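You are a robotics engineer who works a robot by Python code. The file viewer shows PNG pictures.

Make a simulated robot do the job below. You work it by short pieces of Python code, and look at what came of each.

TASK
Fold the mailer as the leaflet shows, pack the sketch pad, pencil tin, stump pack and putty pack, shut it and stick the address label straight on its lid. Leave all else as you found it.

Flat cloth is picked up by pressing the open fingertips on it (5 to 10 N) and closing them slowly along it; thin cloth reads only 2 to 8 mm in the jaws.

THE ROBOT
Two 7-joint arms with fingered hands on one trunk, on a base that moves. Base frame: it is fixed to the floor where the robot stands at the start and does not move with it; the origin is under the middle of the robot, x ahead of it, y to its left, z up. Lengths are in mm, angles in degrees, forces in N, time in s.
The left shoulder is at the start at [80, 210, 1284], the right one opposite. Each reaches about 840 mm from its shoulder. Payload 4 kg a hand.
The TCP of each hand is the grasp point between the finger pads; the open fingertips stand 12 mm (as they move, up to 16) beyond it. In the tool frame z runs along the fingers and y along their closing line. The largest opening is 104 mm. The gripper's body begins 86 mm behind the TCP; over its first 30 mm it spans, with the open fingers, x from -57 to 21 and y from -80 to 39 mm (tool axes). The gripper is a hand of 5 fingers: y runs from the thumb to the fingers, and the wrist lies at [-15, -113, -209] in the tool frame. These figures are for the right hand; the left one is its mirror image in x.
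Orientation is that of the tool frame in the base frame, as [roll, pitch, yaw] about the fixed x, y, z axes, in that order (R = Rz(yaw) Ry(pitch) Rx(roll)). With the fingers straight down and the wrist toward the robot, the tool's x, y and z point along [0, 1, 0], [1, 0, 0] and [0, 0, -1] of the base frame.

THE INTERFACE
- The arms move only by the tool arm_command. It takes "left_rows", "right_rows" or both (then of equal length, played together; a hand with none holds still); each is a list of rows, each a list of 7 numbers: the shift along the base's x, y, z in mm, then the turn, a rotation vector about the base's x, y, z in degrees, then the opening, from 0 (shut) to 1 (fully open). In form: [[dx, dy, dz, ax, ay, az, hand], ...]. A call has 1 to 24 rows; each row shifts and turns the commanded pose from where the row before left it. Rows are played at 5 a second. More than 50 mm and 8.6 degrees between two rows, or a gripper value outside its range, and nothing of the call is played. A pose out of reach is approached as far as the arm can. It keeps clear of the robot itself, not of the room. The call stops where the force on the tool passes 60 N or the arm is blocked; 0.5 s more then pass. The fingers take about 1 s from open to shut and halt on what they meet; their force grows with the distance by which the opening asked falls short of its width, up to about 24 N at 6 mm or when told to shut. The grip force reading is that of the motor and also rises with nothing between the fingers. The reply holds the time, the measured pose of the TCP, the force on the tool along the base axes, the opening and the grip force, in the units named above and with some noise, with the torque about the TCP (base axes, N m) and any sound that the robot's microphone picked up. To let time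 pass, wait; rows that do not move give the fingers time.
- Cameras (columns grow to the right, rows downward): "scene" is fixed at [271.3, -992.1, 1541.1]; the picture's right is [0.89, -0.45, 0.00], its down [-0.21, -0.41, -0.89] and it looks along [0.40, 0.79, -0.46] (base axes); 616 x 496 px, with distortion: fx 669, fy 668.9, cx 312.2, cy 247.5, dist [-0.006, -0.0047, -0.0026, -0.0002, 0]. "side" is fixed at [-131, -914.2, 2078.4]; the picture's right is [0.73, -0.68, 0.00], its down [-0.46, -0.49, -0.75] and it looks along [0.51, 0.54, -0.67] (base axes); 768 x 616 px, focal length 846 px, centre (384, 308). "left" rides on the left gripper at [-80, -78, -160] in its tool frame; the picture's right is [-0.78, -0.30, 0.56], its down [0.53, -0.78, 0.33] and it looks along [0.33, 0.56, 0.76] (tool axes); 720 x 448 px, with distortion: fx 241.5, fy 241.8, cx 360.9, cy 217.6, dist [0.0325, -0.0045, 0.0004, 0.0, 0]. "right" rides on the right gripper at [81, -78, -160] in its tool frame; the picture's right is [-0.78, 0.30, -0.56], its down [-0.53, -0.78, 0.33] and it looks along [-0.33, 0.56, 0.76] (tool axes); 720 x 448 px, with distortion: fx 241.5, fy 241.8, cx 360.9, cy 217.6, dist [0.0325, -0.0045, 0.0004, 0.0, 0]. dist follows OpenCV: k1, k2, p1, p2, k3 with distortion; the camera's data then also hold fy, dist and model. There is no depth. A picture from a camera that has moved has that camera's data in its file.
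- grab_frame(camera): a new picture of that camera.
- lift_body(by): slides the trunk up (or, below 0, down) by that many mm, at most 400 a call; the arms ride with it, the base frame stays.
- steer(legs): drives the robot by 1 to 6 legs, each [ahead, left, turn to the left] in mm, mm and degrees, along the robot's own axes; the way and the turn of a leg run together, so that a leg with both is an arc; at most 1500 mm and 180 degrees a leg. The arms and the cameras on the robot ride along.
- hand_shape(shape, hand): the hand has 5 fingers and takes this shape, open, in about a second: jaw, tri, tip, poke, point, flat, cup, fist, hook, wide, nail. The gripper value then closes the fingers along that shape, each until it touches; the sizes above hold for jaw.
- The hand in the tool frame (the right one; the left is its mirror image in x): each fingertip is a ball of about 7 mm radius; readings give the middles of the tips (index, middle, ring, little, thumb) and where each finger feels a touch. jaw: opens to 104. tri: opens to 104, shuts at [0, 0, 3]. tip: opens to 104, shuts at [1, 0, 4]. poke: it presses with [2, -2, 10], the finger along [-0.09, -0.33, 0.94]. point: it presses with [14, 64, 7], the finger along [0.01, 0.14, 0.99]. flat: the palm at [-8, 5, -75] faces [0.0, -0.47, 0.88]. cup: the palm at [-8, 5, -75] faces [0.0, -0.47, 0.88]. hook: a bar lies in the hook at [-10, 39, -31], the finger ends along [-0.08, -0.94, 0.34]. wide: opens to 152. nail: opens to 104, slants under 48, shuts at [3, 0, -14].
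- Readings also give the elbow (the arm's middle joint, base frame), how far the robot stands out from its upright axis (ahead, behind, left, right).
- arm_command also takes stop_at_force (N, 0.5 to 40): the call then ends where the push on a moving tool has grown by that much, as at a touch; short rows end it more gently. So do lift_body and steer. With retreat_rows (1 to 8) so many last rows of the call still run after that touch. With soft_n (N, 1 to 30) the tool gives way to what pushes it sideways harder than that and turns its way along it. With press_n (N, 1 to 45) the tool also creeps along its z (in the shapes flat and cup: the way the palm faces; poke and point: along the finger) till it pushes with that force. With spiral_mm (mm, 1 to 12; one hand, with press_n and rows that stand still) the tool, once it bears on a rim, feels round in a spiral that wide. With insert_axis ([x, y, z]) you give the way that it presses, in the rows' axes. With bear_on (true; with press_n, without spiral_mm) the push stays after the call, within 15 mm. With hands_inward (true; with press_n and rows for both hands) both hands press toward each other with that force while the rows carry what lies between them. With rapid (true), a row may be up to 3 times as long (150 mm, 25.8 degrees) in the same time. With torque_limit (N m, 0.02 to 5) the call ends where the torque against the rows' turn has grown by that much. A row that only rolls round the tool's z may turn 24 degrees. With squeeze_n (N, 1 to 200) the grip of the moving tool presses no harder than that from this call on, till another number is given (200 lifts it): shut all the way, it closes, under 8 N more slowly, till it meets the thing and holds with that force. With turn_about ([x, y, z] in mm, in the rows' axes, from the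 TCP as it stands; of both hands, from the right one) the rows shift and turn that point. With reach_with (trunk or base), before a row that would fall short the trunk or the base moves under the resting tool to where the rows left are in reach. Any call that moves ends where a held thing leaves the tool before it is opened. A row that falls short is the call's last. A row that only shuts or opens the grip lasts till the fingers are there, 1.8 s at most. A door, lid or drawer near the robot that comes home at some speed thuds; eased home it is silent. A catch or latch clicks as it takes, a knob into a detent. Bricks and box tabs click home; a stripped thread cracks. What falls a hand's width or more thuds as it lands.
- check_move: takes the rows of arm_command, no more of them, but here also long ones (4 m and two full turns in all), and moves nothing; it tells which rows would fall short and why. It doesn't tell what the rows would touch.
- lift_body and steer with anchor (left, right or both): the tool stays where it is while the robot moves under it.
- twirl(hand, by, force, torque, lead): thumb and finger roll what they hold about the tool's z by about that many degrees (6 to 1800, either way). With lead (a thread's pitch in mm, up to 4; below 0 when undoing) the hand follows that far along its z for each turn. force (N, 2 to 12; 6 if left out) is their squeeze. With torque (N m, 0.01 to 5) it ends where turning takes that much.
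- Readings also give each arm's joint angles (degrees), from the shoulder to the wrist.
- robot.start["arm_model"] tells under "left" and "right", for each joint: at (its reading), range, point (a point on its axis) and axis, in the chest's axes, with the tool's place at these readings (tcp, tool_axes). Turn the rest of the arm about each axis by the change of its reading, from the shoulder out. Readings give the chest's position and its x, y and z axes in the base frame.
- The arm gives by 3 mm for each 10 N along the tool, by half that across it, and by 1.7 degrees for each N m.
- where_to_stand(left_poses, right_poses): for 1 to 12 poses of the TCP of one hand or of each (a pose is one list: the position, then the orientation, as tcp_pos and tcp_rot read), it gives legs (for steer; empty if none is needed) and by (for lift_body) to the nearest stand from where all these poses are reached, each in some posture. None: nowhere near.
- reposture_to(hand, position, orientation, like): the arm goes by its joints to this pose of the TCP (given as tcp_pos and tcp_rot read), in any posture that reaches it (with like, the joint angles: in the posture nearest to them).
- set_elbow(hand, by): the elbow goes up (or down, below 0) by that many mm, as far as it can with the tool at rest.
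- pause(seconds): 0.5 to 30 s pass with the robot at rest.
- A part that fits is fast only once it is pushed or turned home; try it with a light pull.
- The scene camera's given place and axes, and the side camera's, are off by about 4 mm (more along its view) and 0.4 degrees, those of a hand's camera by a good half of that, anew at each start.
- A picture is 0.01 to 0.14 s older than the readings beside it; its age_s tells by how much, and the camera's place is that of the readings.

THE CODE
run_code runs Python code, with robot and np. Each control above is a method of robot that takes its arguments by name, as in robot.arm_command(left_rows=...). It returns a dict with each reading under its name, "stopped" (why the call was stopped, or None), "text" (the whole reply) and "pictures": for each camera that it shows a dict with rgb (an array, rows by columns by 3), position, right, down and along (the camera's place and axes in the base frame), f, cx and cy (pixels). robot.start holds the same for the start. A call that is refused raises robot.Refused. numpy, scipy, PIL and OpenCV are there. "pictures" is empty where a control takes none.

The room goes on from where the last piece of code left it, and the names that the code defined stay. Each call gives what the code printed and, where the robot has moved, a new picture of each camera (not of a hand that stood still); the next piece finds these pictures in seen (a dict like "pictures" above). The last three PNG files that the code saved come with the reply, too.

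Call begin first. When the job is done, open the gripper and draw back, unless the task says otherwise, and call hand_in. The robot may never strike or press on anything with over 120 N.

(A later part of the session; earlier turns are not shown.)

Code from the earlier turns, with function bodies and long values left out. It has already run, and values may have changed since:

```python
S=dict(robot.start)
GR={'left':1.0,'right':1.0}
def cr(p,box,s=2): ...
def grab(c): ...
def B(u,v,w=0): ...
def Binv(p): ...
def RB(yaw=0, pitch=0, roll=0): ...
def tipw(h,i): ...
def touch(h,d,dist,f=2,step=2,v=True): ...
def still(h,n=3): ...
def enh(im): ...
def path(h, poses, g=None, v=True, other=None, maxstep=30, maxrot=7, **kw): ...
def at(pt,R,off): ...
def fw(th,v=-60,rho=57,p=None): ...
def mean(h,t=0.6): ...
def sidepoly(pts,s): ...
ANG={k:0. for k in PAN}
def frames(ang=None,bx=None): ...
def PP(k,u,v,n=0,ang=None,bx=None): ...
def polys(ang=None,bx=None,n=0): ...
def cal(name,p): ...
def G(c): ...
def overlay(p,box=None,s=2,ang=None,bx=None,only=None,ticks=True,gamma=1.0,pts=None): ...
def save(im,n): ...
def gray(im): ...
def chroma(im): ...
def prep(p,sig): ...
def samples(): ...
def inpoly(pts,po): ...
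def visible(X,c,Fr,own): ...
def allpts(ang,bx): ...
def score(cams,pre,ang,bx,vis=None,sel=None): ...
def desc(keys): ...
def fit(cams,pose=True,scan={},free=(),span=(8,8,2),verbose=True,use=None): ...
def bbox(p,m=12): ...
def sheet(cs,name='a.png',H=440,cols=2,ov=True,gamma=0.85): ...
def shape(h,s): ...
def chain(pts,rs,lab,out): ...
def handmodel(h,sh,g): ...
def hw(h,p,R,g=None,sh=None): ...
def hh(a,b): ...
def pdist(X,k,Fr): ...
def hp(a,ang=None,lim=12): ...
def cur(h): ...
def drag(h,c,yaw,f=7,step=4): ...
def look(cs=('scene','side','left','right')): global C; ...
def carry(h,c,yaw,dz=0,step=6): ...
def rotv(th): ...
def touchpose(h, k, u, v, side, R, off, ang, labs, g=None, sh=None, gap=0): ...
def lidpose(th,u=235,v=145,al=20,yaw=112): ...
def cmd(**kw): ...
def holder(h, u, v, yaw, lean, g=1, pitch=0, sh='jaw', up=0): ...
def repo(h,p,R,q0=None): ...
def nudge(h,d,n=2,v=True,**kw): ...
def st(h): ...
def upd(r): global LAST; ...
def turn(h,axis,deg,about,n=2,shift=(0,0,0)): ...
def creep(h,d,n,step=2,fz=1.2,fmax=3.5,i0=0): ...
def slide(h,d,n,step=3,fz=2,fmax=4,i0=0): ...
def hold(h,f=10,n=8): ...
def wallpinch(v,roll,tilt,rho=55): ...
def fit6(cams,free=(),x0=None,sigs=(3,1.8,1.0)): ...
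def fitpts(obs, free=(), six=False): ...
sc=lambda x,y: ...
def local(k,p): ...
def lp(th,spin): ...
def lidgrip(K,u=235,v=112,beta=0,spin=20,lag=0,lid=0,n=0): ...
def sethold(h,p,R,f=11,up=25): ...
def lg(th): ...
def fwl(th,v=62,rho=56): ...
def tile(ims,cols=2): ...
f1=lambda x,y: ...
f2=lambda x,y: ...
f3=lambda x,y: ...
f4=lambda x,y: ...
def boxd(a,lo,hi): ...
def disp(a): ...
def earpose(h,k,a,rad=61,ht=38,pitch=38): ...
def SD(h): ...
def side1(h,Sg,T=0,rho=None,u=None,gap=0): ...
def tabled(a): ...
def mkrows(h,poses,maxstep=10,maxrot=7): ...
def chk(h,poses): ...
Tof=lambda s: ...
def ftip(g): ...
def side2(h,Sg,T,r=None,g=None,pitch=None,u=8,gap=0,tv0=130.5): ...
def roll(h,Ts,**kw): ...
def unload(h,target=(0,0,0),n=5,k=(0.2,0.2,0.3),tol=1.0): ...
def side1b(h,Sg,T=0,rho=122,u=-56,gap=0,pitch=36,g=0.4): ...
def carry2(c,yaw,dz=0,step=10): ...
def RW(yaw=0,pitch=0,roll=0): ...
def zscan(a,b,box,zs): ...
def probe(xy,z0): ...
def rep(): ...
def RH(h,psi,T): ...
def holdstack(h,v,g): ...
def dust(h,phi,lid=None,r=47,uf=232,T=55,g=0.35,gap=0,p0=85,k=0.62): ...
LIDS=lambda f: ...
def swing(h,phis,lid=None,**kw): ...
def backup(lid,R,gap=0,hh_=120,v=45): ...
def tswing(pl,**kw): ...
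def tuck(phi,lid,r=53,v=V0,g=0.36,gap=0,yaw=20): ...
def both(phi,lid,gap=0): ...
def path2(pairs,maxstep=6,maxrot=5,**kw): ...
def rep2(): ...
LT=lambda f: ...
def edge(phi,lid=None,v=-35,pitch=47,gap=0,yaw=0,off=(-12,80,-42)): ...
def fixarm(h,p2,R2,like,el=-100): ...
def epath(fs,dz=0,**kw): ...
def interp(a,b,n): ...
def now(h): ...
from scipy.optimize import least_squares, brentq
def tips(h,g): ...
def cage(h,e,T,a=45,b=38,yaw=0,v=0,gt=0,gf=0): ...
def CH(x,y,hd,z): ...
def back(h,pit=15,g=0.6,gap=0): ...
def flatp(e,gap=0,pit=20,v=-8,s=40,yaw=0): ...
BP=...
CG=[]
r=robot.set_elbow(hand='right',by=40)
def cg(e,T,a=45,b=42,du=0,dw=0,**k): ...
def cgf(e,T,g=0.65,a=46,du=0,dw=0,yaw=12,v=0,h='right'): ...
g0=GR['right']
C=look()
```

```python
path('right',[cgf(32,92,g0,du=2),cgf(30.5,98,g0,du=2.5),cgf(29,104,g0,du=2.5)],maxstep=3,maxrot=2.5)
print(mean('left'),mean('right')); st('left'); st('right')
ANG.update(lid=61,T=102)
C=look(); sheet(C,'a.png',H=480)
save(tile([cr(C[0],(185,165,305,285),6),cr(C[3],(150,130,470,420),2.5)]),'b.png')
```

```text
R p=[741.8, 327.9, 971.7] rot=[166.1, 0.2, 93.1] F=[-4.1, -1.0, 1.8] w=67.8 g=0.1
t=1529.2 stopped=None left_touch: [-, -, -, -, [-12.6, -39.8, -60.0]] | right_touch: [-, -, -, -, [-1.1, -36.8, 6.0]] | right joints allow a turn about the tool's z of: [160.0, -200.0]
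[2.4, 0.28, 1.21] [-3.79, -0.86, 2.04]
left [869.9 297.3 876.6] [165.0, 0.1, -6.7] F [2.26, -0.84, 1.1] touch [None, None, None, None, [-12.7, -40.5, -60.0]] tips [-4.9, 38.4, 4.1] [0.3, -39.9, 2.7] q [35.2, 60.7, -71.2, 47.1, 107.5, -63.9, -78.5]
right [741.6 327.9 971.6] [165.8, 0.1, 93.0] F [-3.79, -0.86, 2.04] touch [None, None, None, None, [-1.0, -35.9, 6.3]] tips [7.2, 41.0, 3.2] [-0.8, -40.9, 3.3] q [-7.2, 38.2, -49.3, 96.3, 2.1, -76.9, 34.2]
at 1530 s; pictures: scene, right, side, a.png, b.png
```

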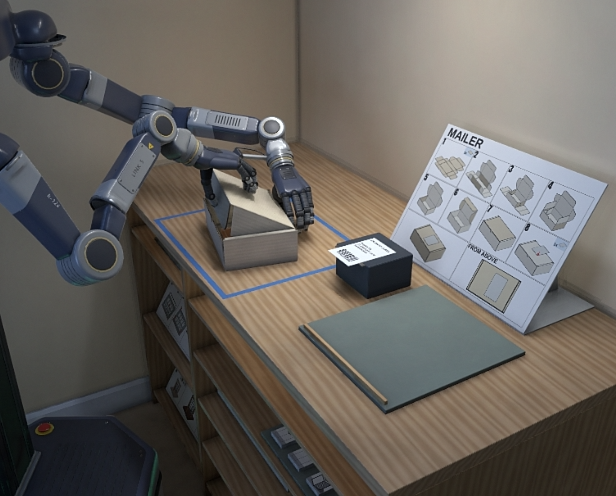

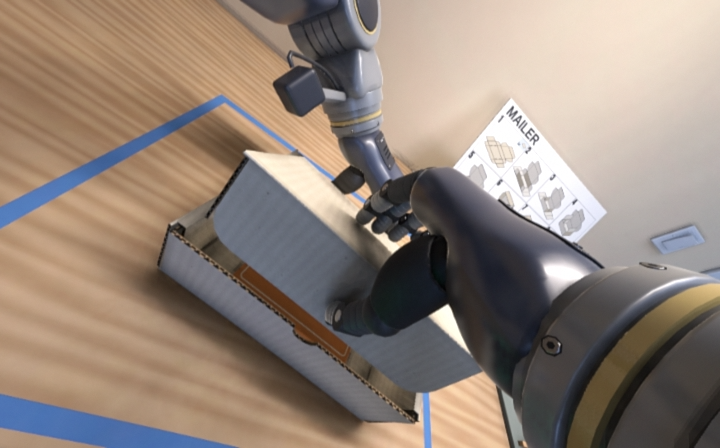

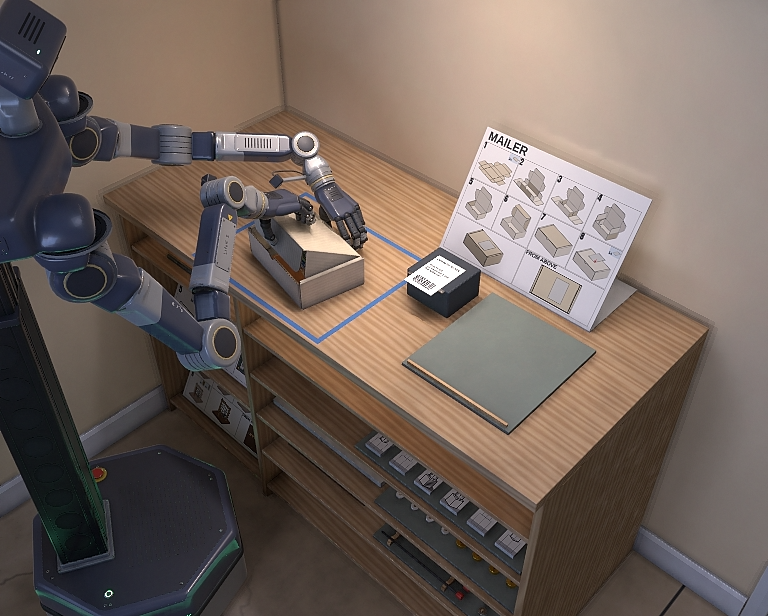

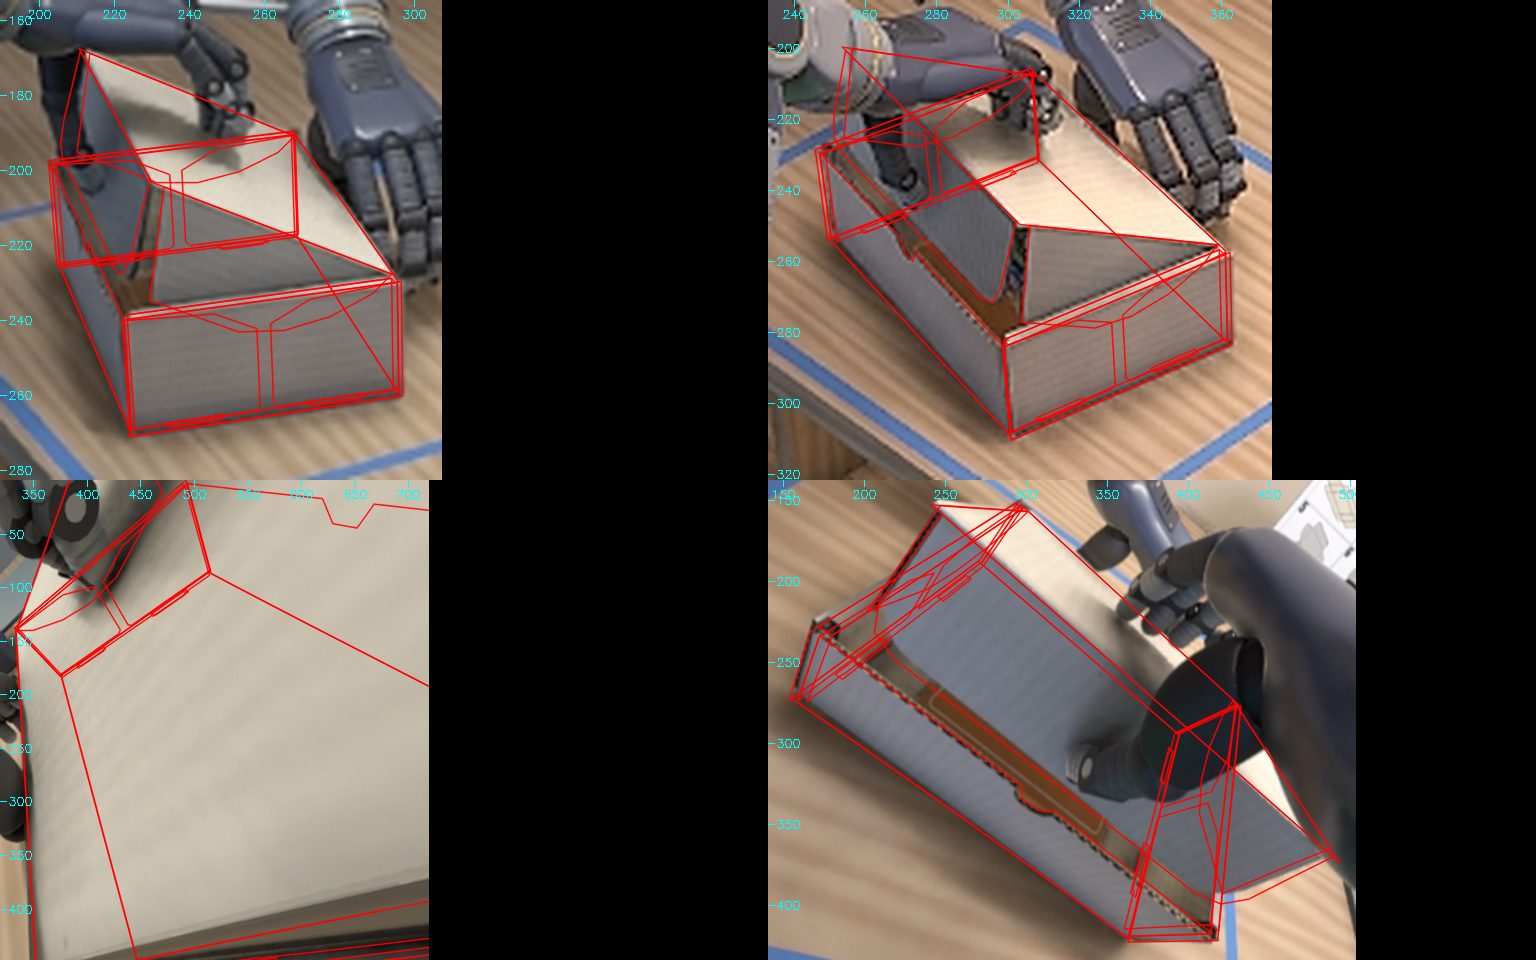

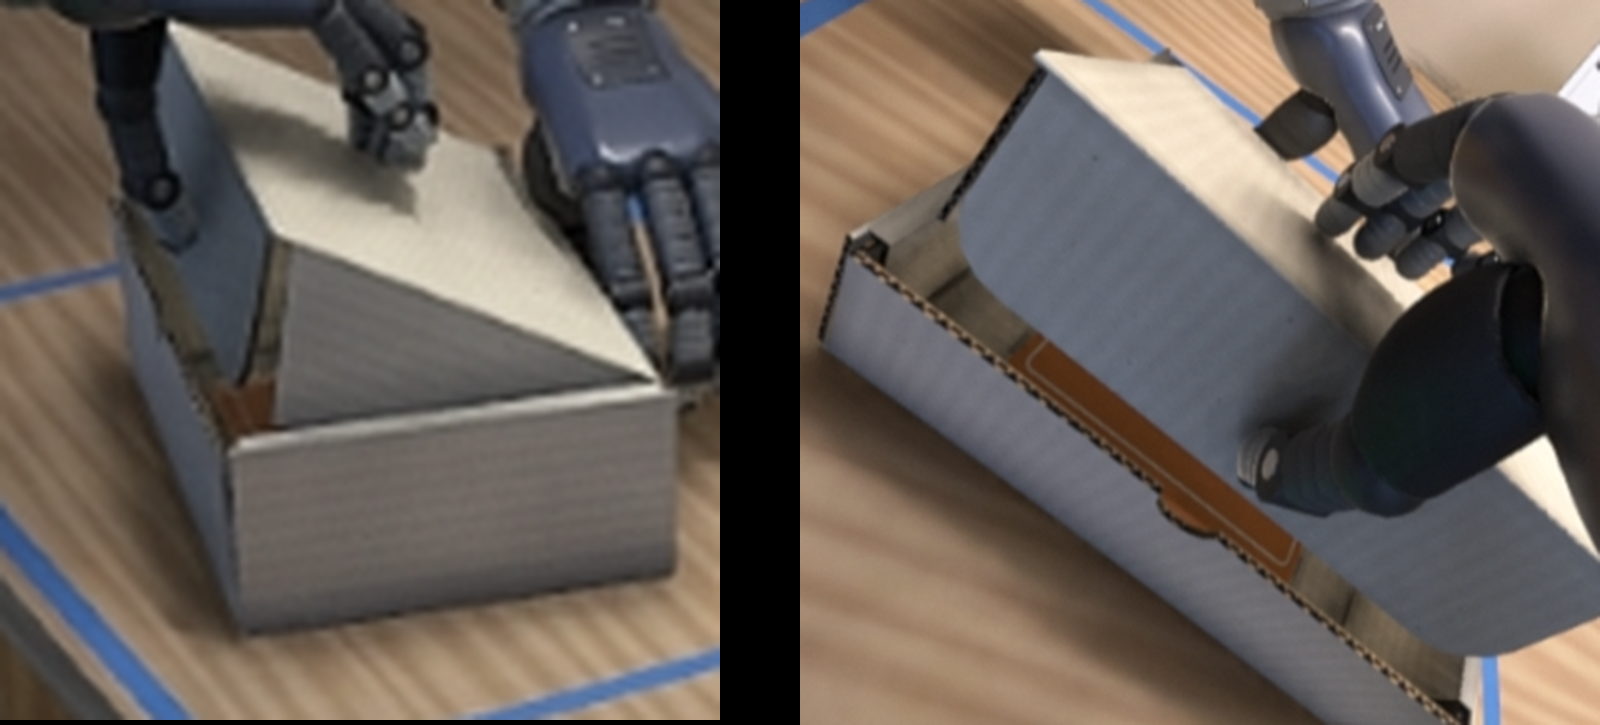

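```python
path('right',[cgf(26,104,g0,du=2.5),cgf(23.5,103.5,g0,du=2.5)],maxstep=2.5,maxrot=2.5)
print(mean('right'))
path('right',[cgf(20.5,102,g0,du=2.5)],maxstep=2.5,maxrot=2.5)
print(mean('left'),mean('right')); st('left'); st('right')
ANG.update(lid=69.5,T=101)
C=look(); sheet(C,'a.png',H=480)
save(tile([cr(C[0],(185,165,305,285),6),cr(C[3],(150,130,470,420),2.5)]),'b.png')
```

```text
R p=[738.0, 328.1, 961.7] rot=[160.4, 0.3, 93.0] F=[-2.4, 0.1, 1.4] w=67.7 g=0.1
t=1532.2 stopped=None left_touch: [-, -, -, -, [-12.2, -39.7, -59.4]] | right_touch: [-, -, -, -, [-1.0, -35.4, 5.7]] | right joints allow a turn about the tool's z of: [170.0, -210.0]
[-2.23, 0.48, 1.56]
R p=[732.1, 327.2, 954.3] rot=[157.2, -0.1, 93.0] F=[-1.7, 1.6, 1.4] w=66.9 g=0.0
t=1534.1 stopped=None left_touch: [-, -, -, -, [-13.5, -39.8, -60.5]] | right_touch: [-, -, -, -, [-1.6, -35.8, 5.8]] | right joints allow a turn about the tool's z of: [180.0, -220.0]
[1.63, -0.6, 0.21] [-1.62, 0.32, 1.14]
left [870.3 297.1 877.2] [164.9, 0.0, -6.6] F [1.82, -0.23, 0.73] touch [None, None, None, None, [-13.8, -40.3, -59.6]] tips [-4.9, 38.4, 4.1] [-0.2, -40.7, 3.6] q [35.3, 60.7, -71.2, 47.2, 107.4, -63.9, -78.5]
right [732.5 326.7 954.4] [157.1, 0.1, 92.8] F [-1.62, 0.32, 1.14] touch [[6.3, 35.9, 8.1], [-8.8, 34.7, 10.0], None, None, [-1.5, -34.2, 5.7]] tips [6.6, 40.4, 4.6] [-0.5, -39.8, 3.8] q [-2.4, 26.9, -53.5, 100.7, -10.0, -65.1, 35.5]
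at 1535 s; pictures: scene, right, left, side, a.png, b.png
```

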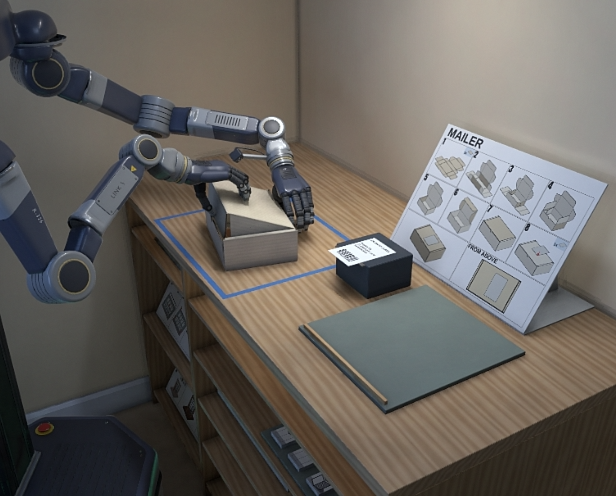

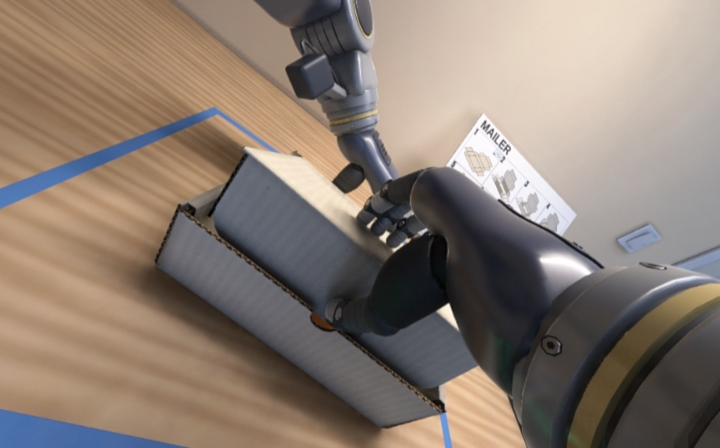

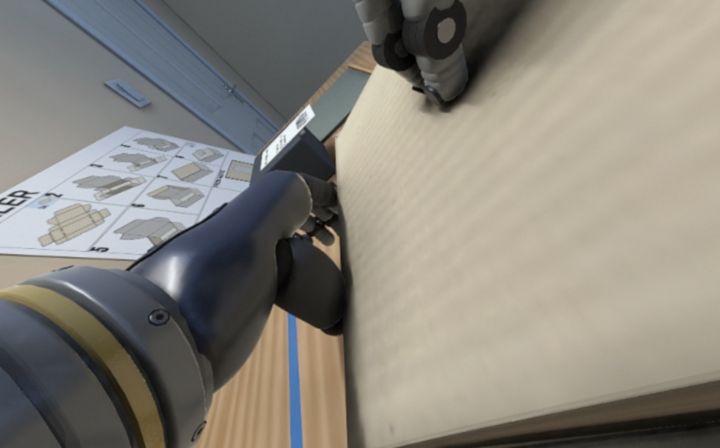

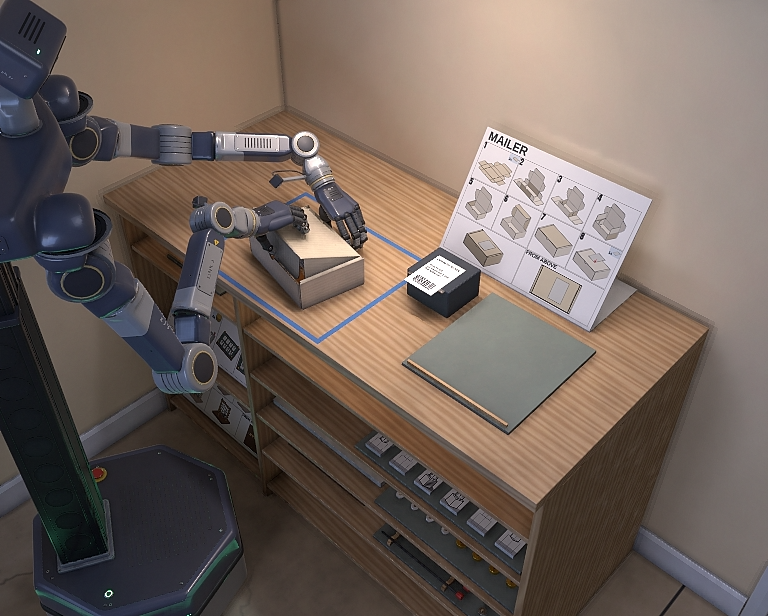

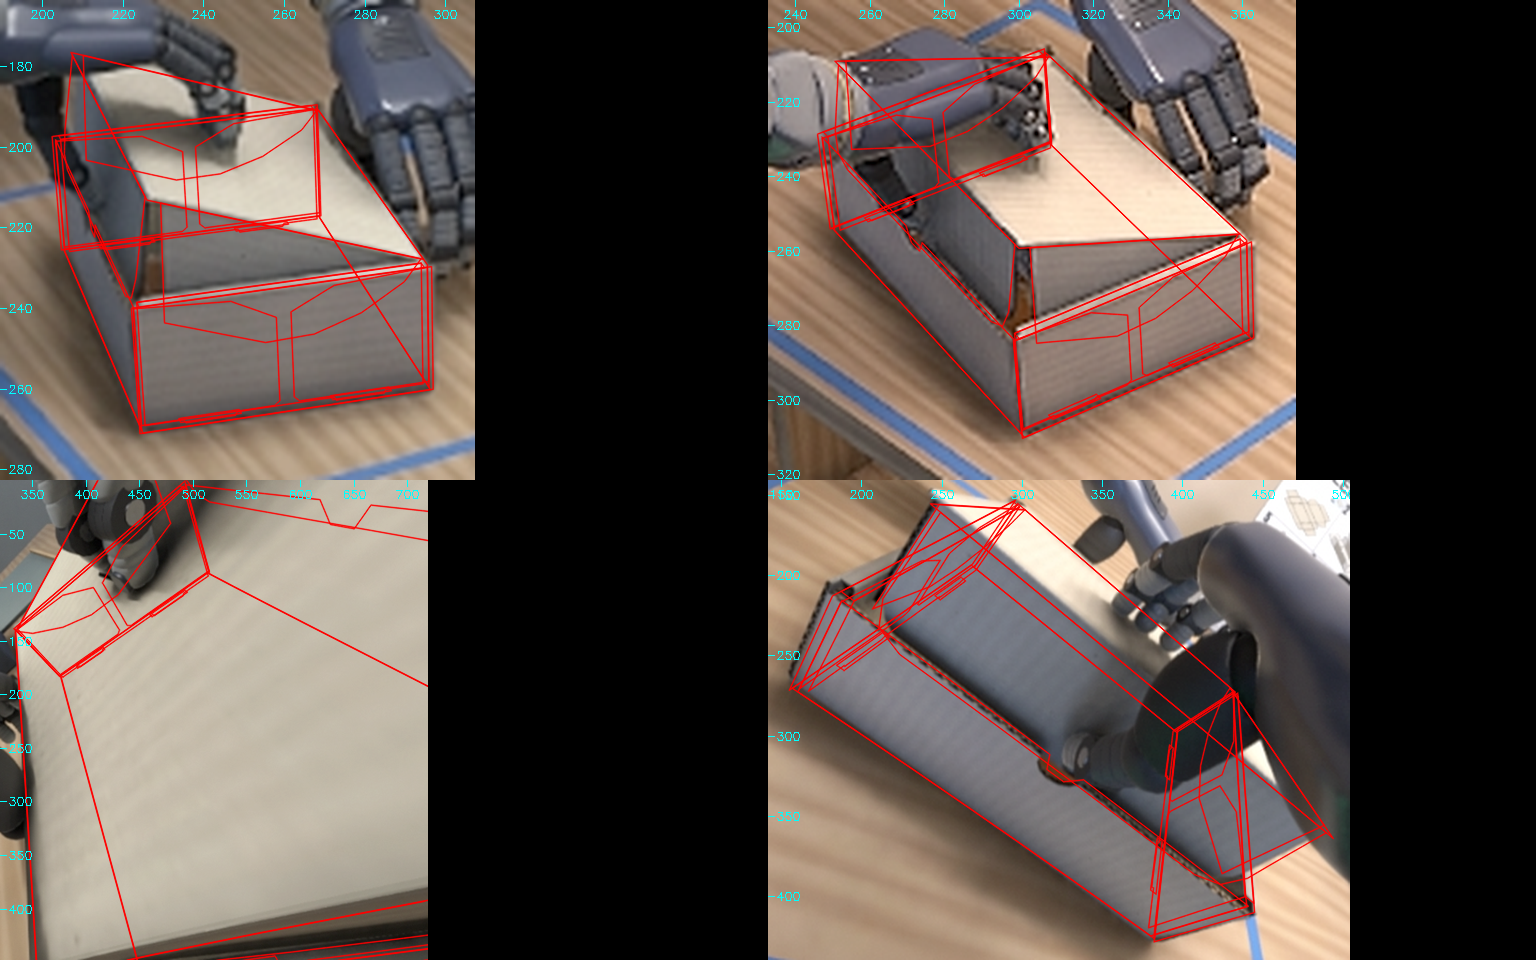

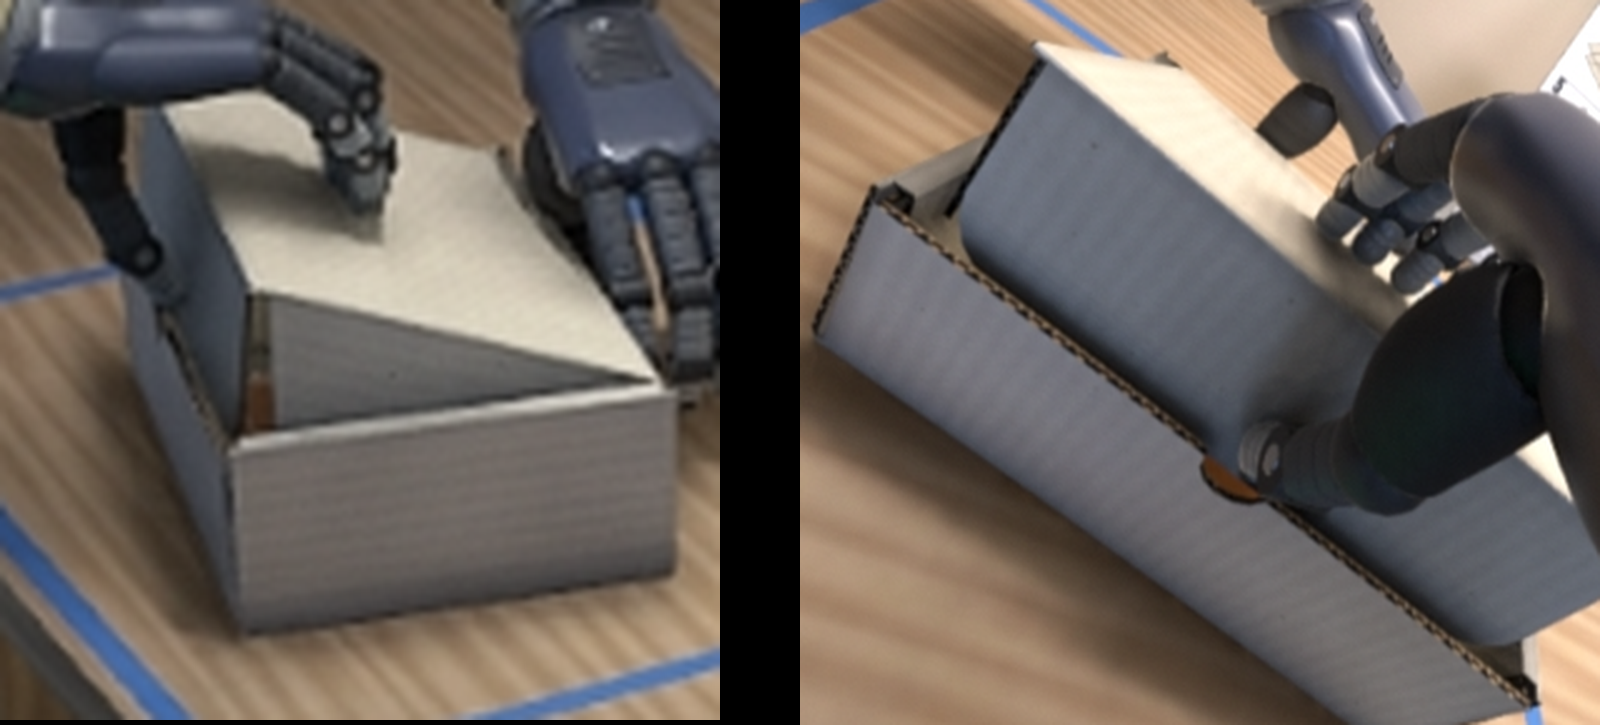

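```python
def lidp(e,pit,L=97,g=None,yaw=12,v=20,gap=0,du=2.5):
    g=g0 if g is None else g
    ang=dict(ANG,lid=90-e); R=RB(yaw,pit); t=tips('right',g)
    X=PP('lid',153.5+L,v,-8.5-gap,ang)+(B(du,0,0)-B(0,0,0))
    return (X-R@t['index'],R,g)
ps=now('right'); ix=ps[0]+ps[1]@tips('right',g0)['index']; print(Binv(ix), Binv(PP('lid',153.5+97,20,-8.5,dict(ANG,lid=69.5))))
seq=[(19,18),(17.5,13),(16,8),(13,3),(10,-1)]
for e,pit in seq:
    T=90+e*0.42
    s=lidp(e,pit,v=22); print(e,Binv(s[0]),hp(hw('right',*s,'jaw'),dict(ANG,lid=90-e,T=T),lim=8),hh(hw('right',*s,'jaw'),cur('left')))
for e,pit in seq:
    path('right',[lidp(e,pit,v=22)],maxstep=3,maxrot=3,v=False); print(e,S['right_force'],LAST.get('right_touch'),LAST.get('heard'))
print(mean('right'))
ANG.update(lid=80,T=93)
C=look(); sheet(C,'a.png',H=480)
```

```text
[ -6.8  20.3 116.9] [ -8.4  20.  116.9]
19 [-45.5   7.7 105.6] T/thumb:0 lid/index:1 lid/middle:2 lid/ring:7 (68.8, 'index', 'cam')
17.5 [-47.2   7.5 106.8] lid/index:1 lid/middle:2 T/thumb:3 lid/ring:7 (68.1, 'index', 'cam')
16 [-48.4   7.5 108.1] lid/index:1 lid/middle:2 T/thumb:6 lid/ring:7 (67.0, 'index', 'cam')
13 [-50.1   7.5 106.9] lid/index:1 lid/middle:2 lid/ring:6 (66.0, 'index', 'cam')
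10 [-51.4   7.5 104.9] lid/index:1 lid/middle:2 lid/ring:6 (65.0, 'index', 'cam')
19 [-0.4, -1.5, 1.4] [[7.4, 37.1, 8.3], [-6.5, 40.4, 12.4], None, None, [-1.3, -35.3, 5.5]] None
17.5 [0.7, -1.0, 1.4] [[5.2, 38.2, 9.7], None, None, None, None] None
16 [0.5, 0.3, 2.2] [[6.3, 38.5, 8.8], [-6.7, 42.2, 12.1], None, None, None] None
13 [1.4, -1.3, 3.6] [[6.2, 38.5, 11.0], [-7.1, 41.8, 12.6], None, None, None] None
10 [1.1, 0.3, 2.1] [None, [-6.3, 40.4, 12.2], None, None, None] None
[1.35, -0.33, 2.24]
at 1540 s; pictures: scene, right, left, side, a.png
```

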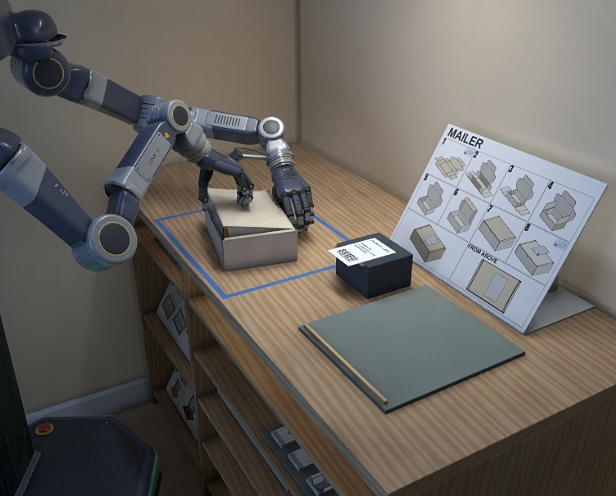

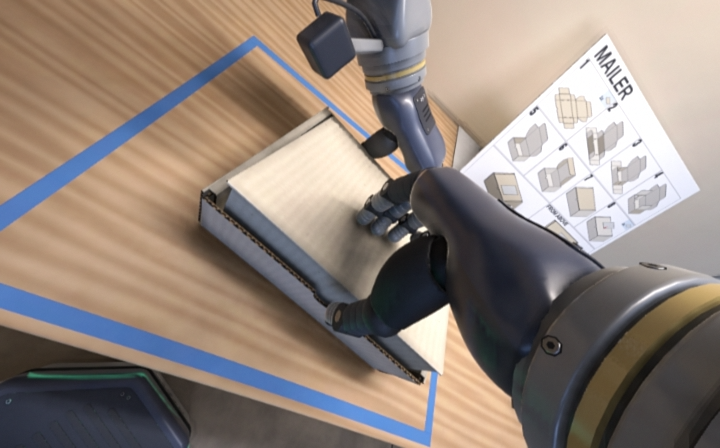

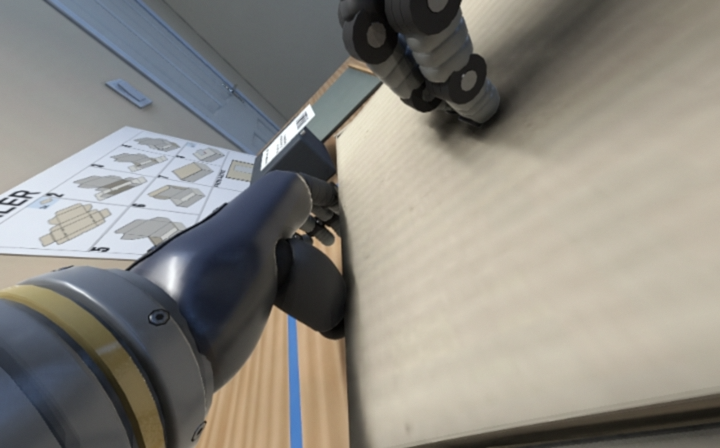

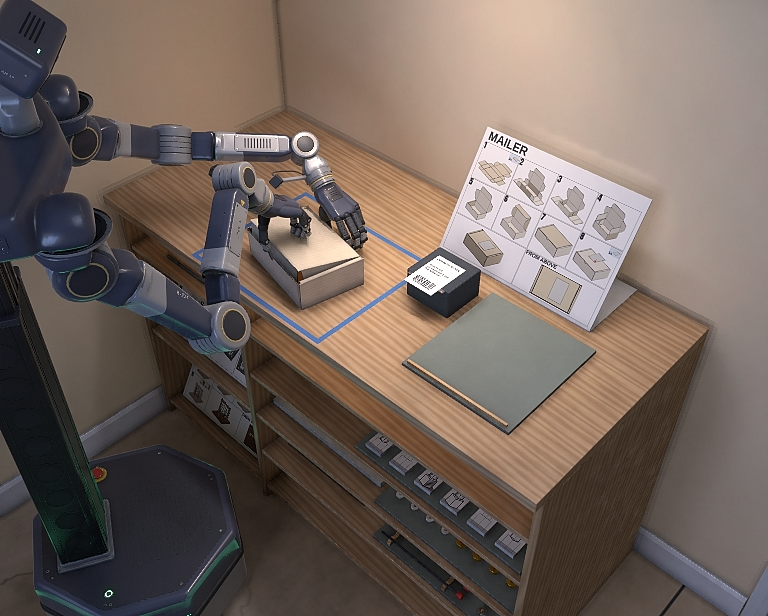

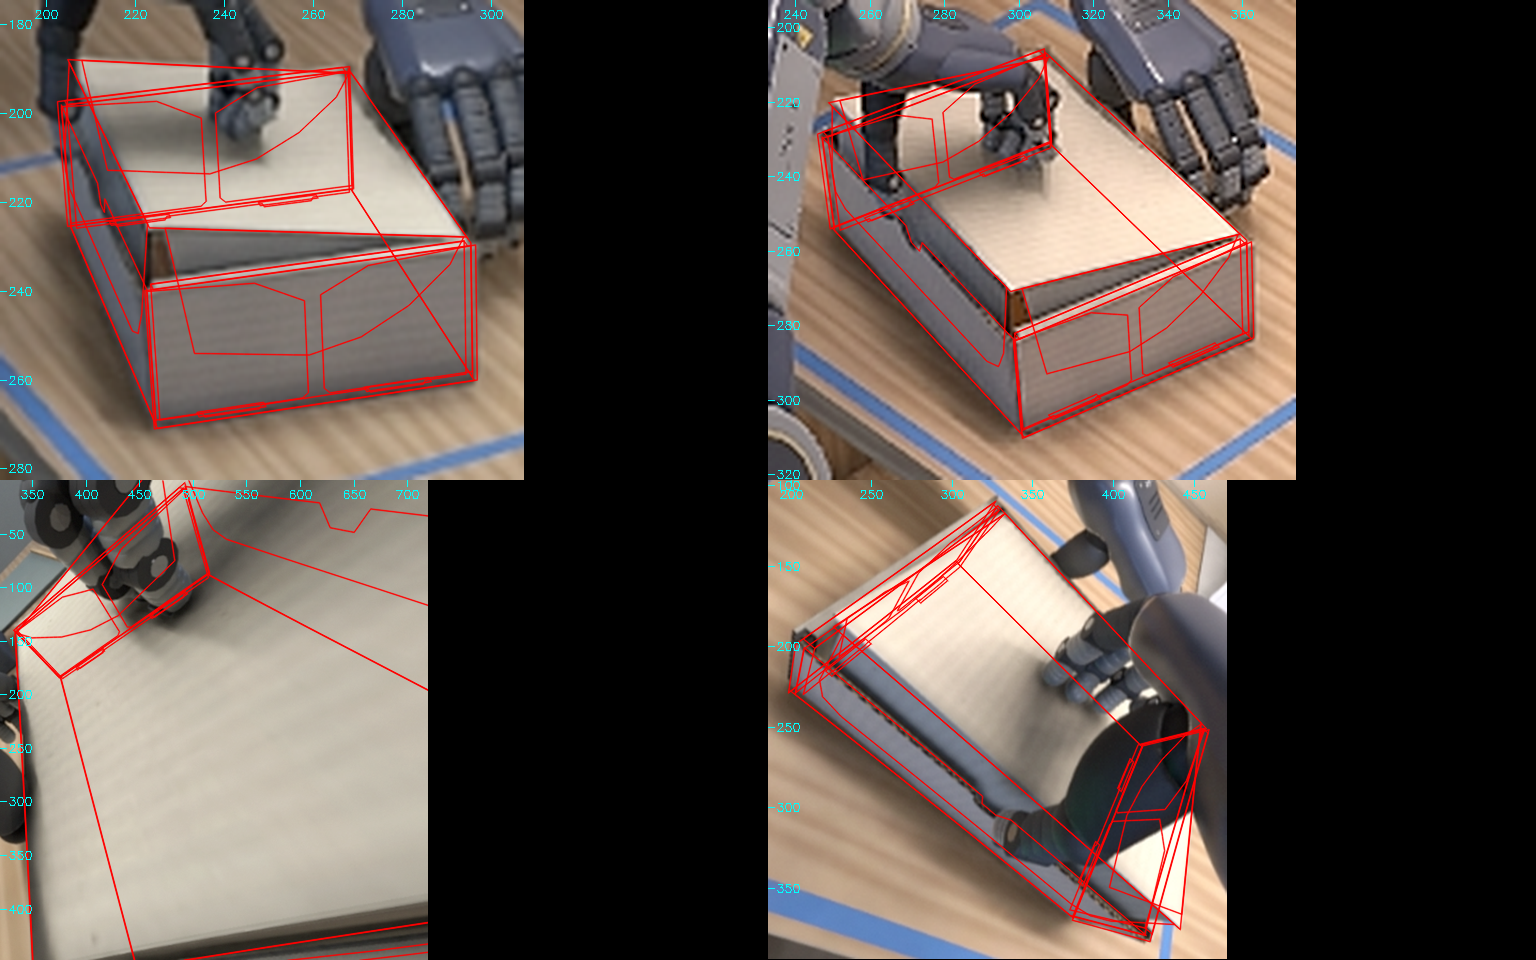

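```python
for e,pit in [(7,-4),(4,-6),(2,-7),(0,-7)]:
    path('right',[lidp(e,pit,v=22)],maxstep=2.5,maxrot=3,v=False); hd=LAST.get('heard'); print(e,mean('right'),Binv(now('right')[0]),hd,LAST.get('heard'))
ANG.update(lid=90,T=90)
C=look(); sheet(C,'a.png',H=480,ov=False)
```

```text
7 [0.01, 0.0, 2.1] [-53.5   8.8 102.6] None None
4 [-0.34, 0.6, 1.87] [-52.6   6.8  98.7] None None
2 [0.24, -0.18, 0.69] [-53.2   9.4  94.9] None None
0 [-0.3, 0.23, 2.0] [-53.3   6.8  93.9] None None
at 1546 s; pictures: scene, right, side, a.png
```

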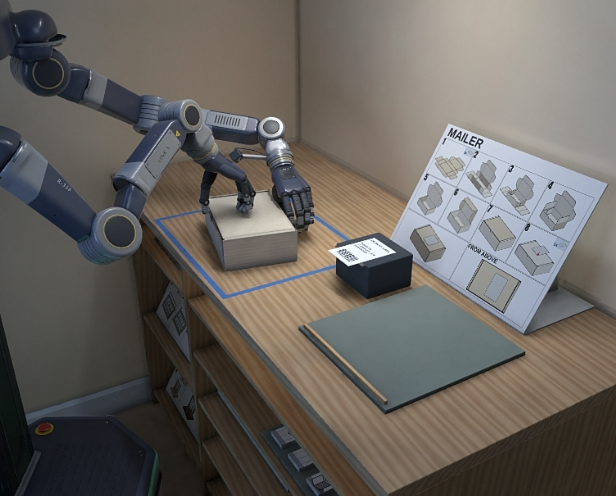

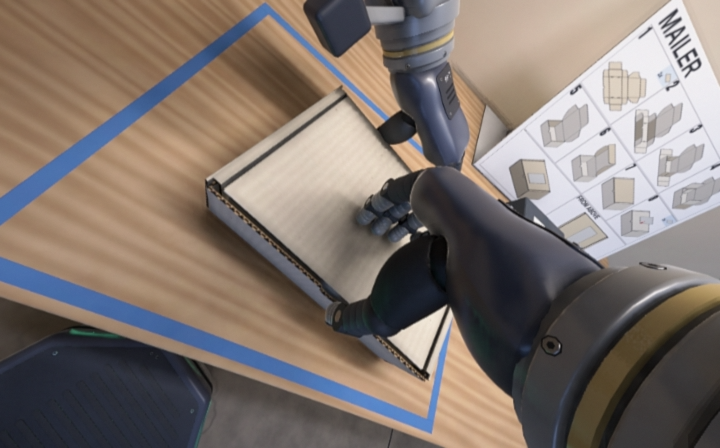

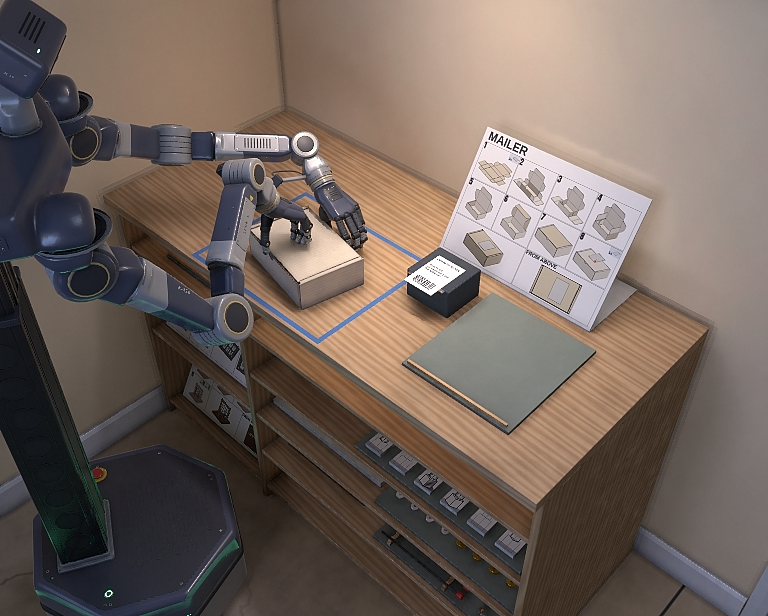

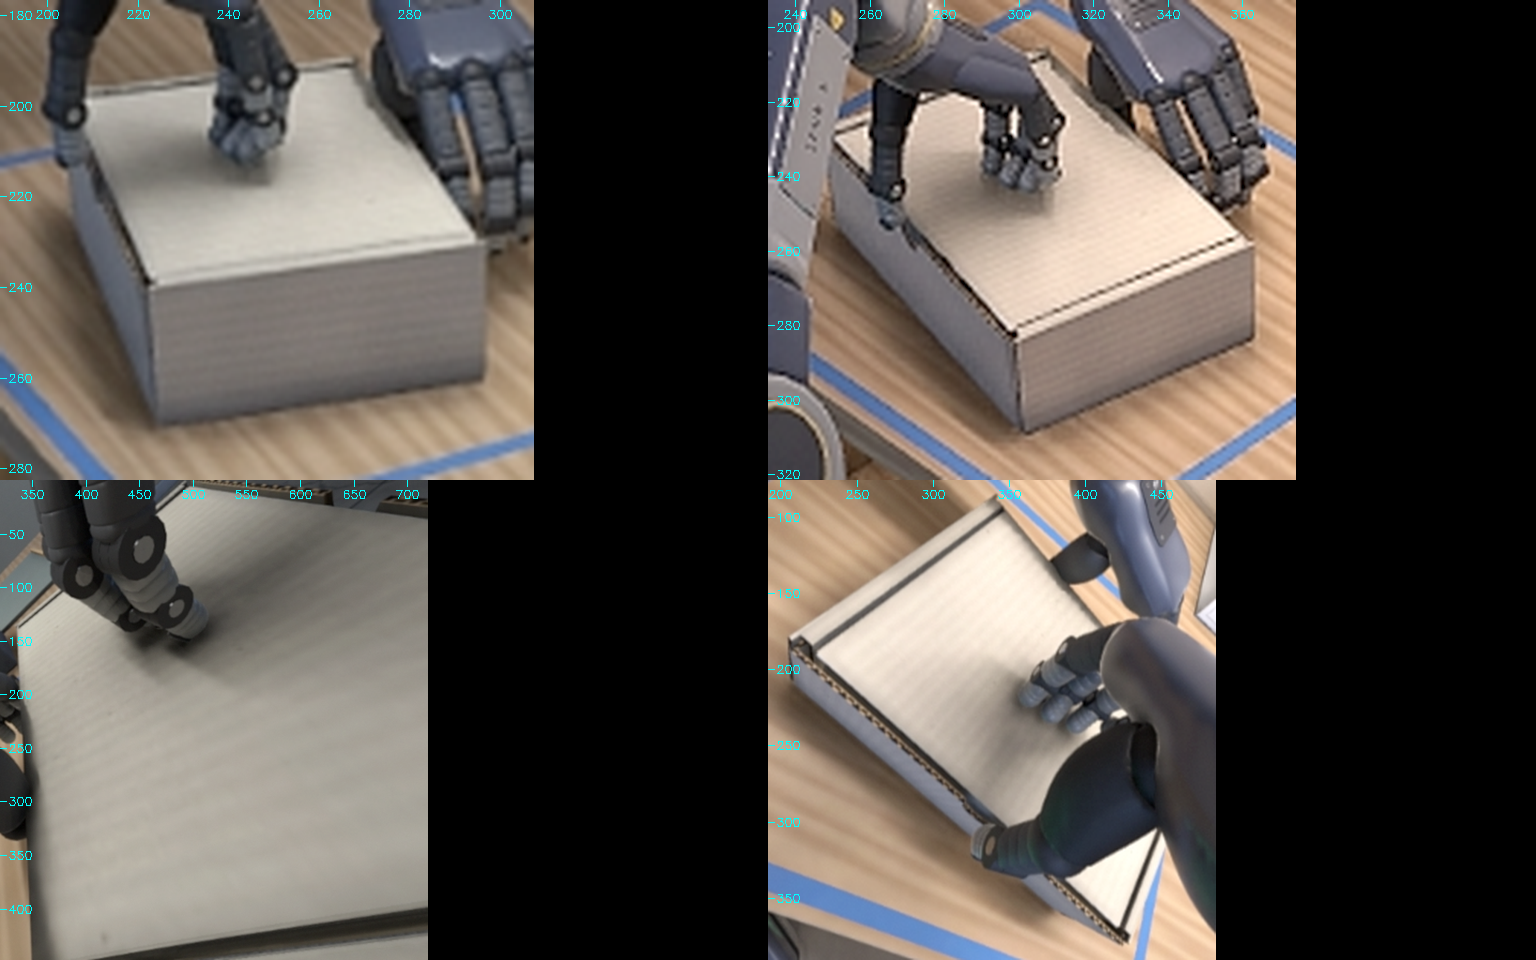

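```python
for e in (-0.8,-1.6,-2.4,-3.2):
    path('right',[lidp(e,-7,v=22)],maxstep=2.5,maxrot=3,v=False); hd=LAST.get('heard'); f=mean('right'); print(e,f,Binv(now('right')[0]),hd,LAST.get('heard'))
    if f[2]>7: break
C=look(); sheet(C,'b.png',H=400,ov=False)
for e in (-1,1,3,6):
    path('right',[lidp(e,-7,v=22)],maxstep=2,maxrot=3,v=False); f=mean('right'); print(e,f,Binv(now('right')[0]),LAST.get('right_touch'))
C=look(); sheet(C,'a.png',H=480,ov=False)
```

```text
-0.8 [0.24, -0.68, 0.67] [-54.5   6.9  90.2] None None
-1.6 [-0.45, -0.14, 1.25] [-53.5   9.1  89.7] None None
-2.4 [-0.83, 1.13, 3.61] [-53.8   8.7  90.2] None None
-3.2 [-0.48, 1.76, 7.49] [-53.3   6.6  90. ] None None
-1 [-0.14, 0.09, 6.58] [-53.4   6.2  90. ] [[9.8, 44.4, 11.0], [-7.5, 40.1, 12.1], None, None, None]
1 [-0.03, -0.92, 2.0] [-53.7   8.4  92.1] [None, [-11.6, 42.0, 12.3], None, None, None]
3 [0.39, -0.04, 0.14] [-51.4   8.3  95.5] None
6 [-0.18, 0.15, 0.28] [-53.3   6.2 103. ] None
at 1558 s; pictures: scene, right, side, b.png, a.png
```

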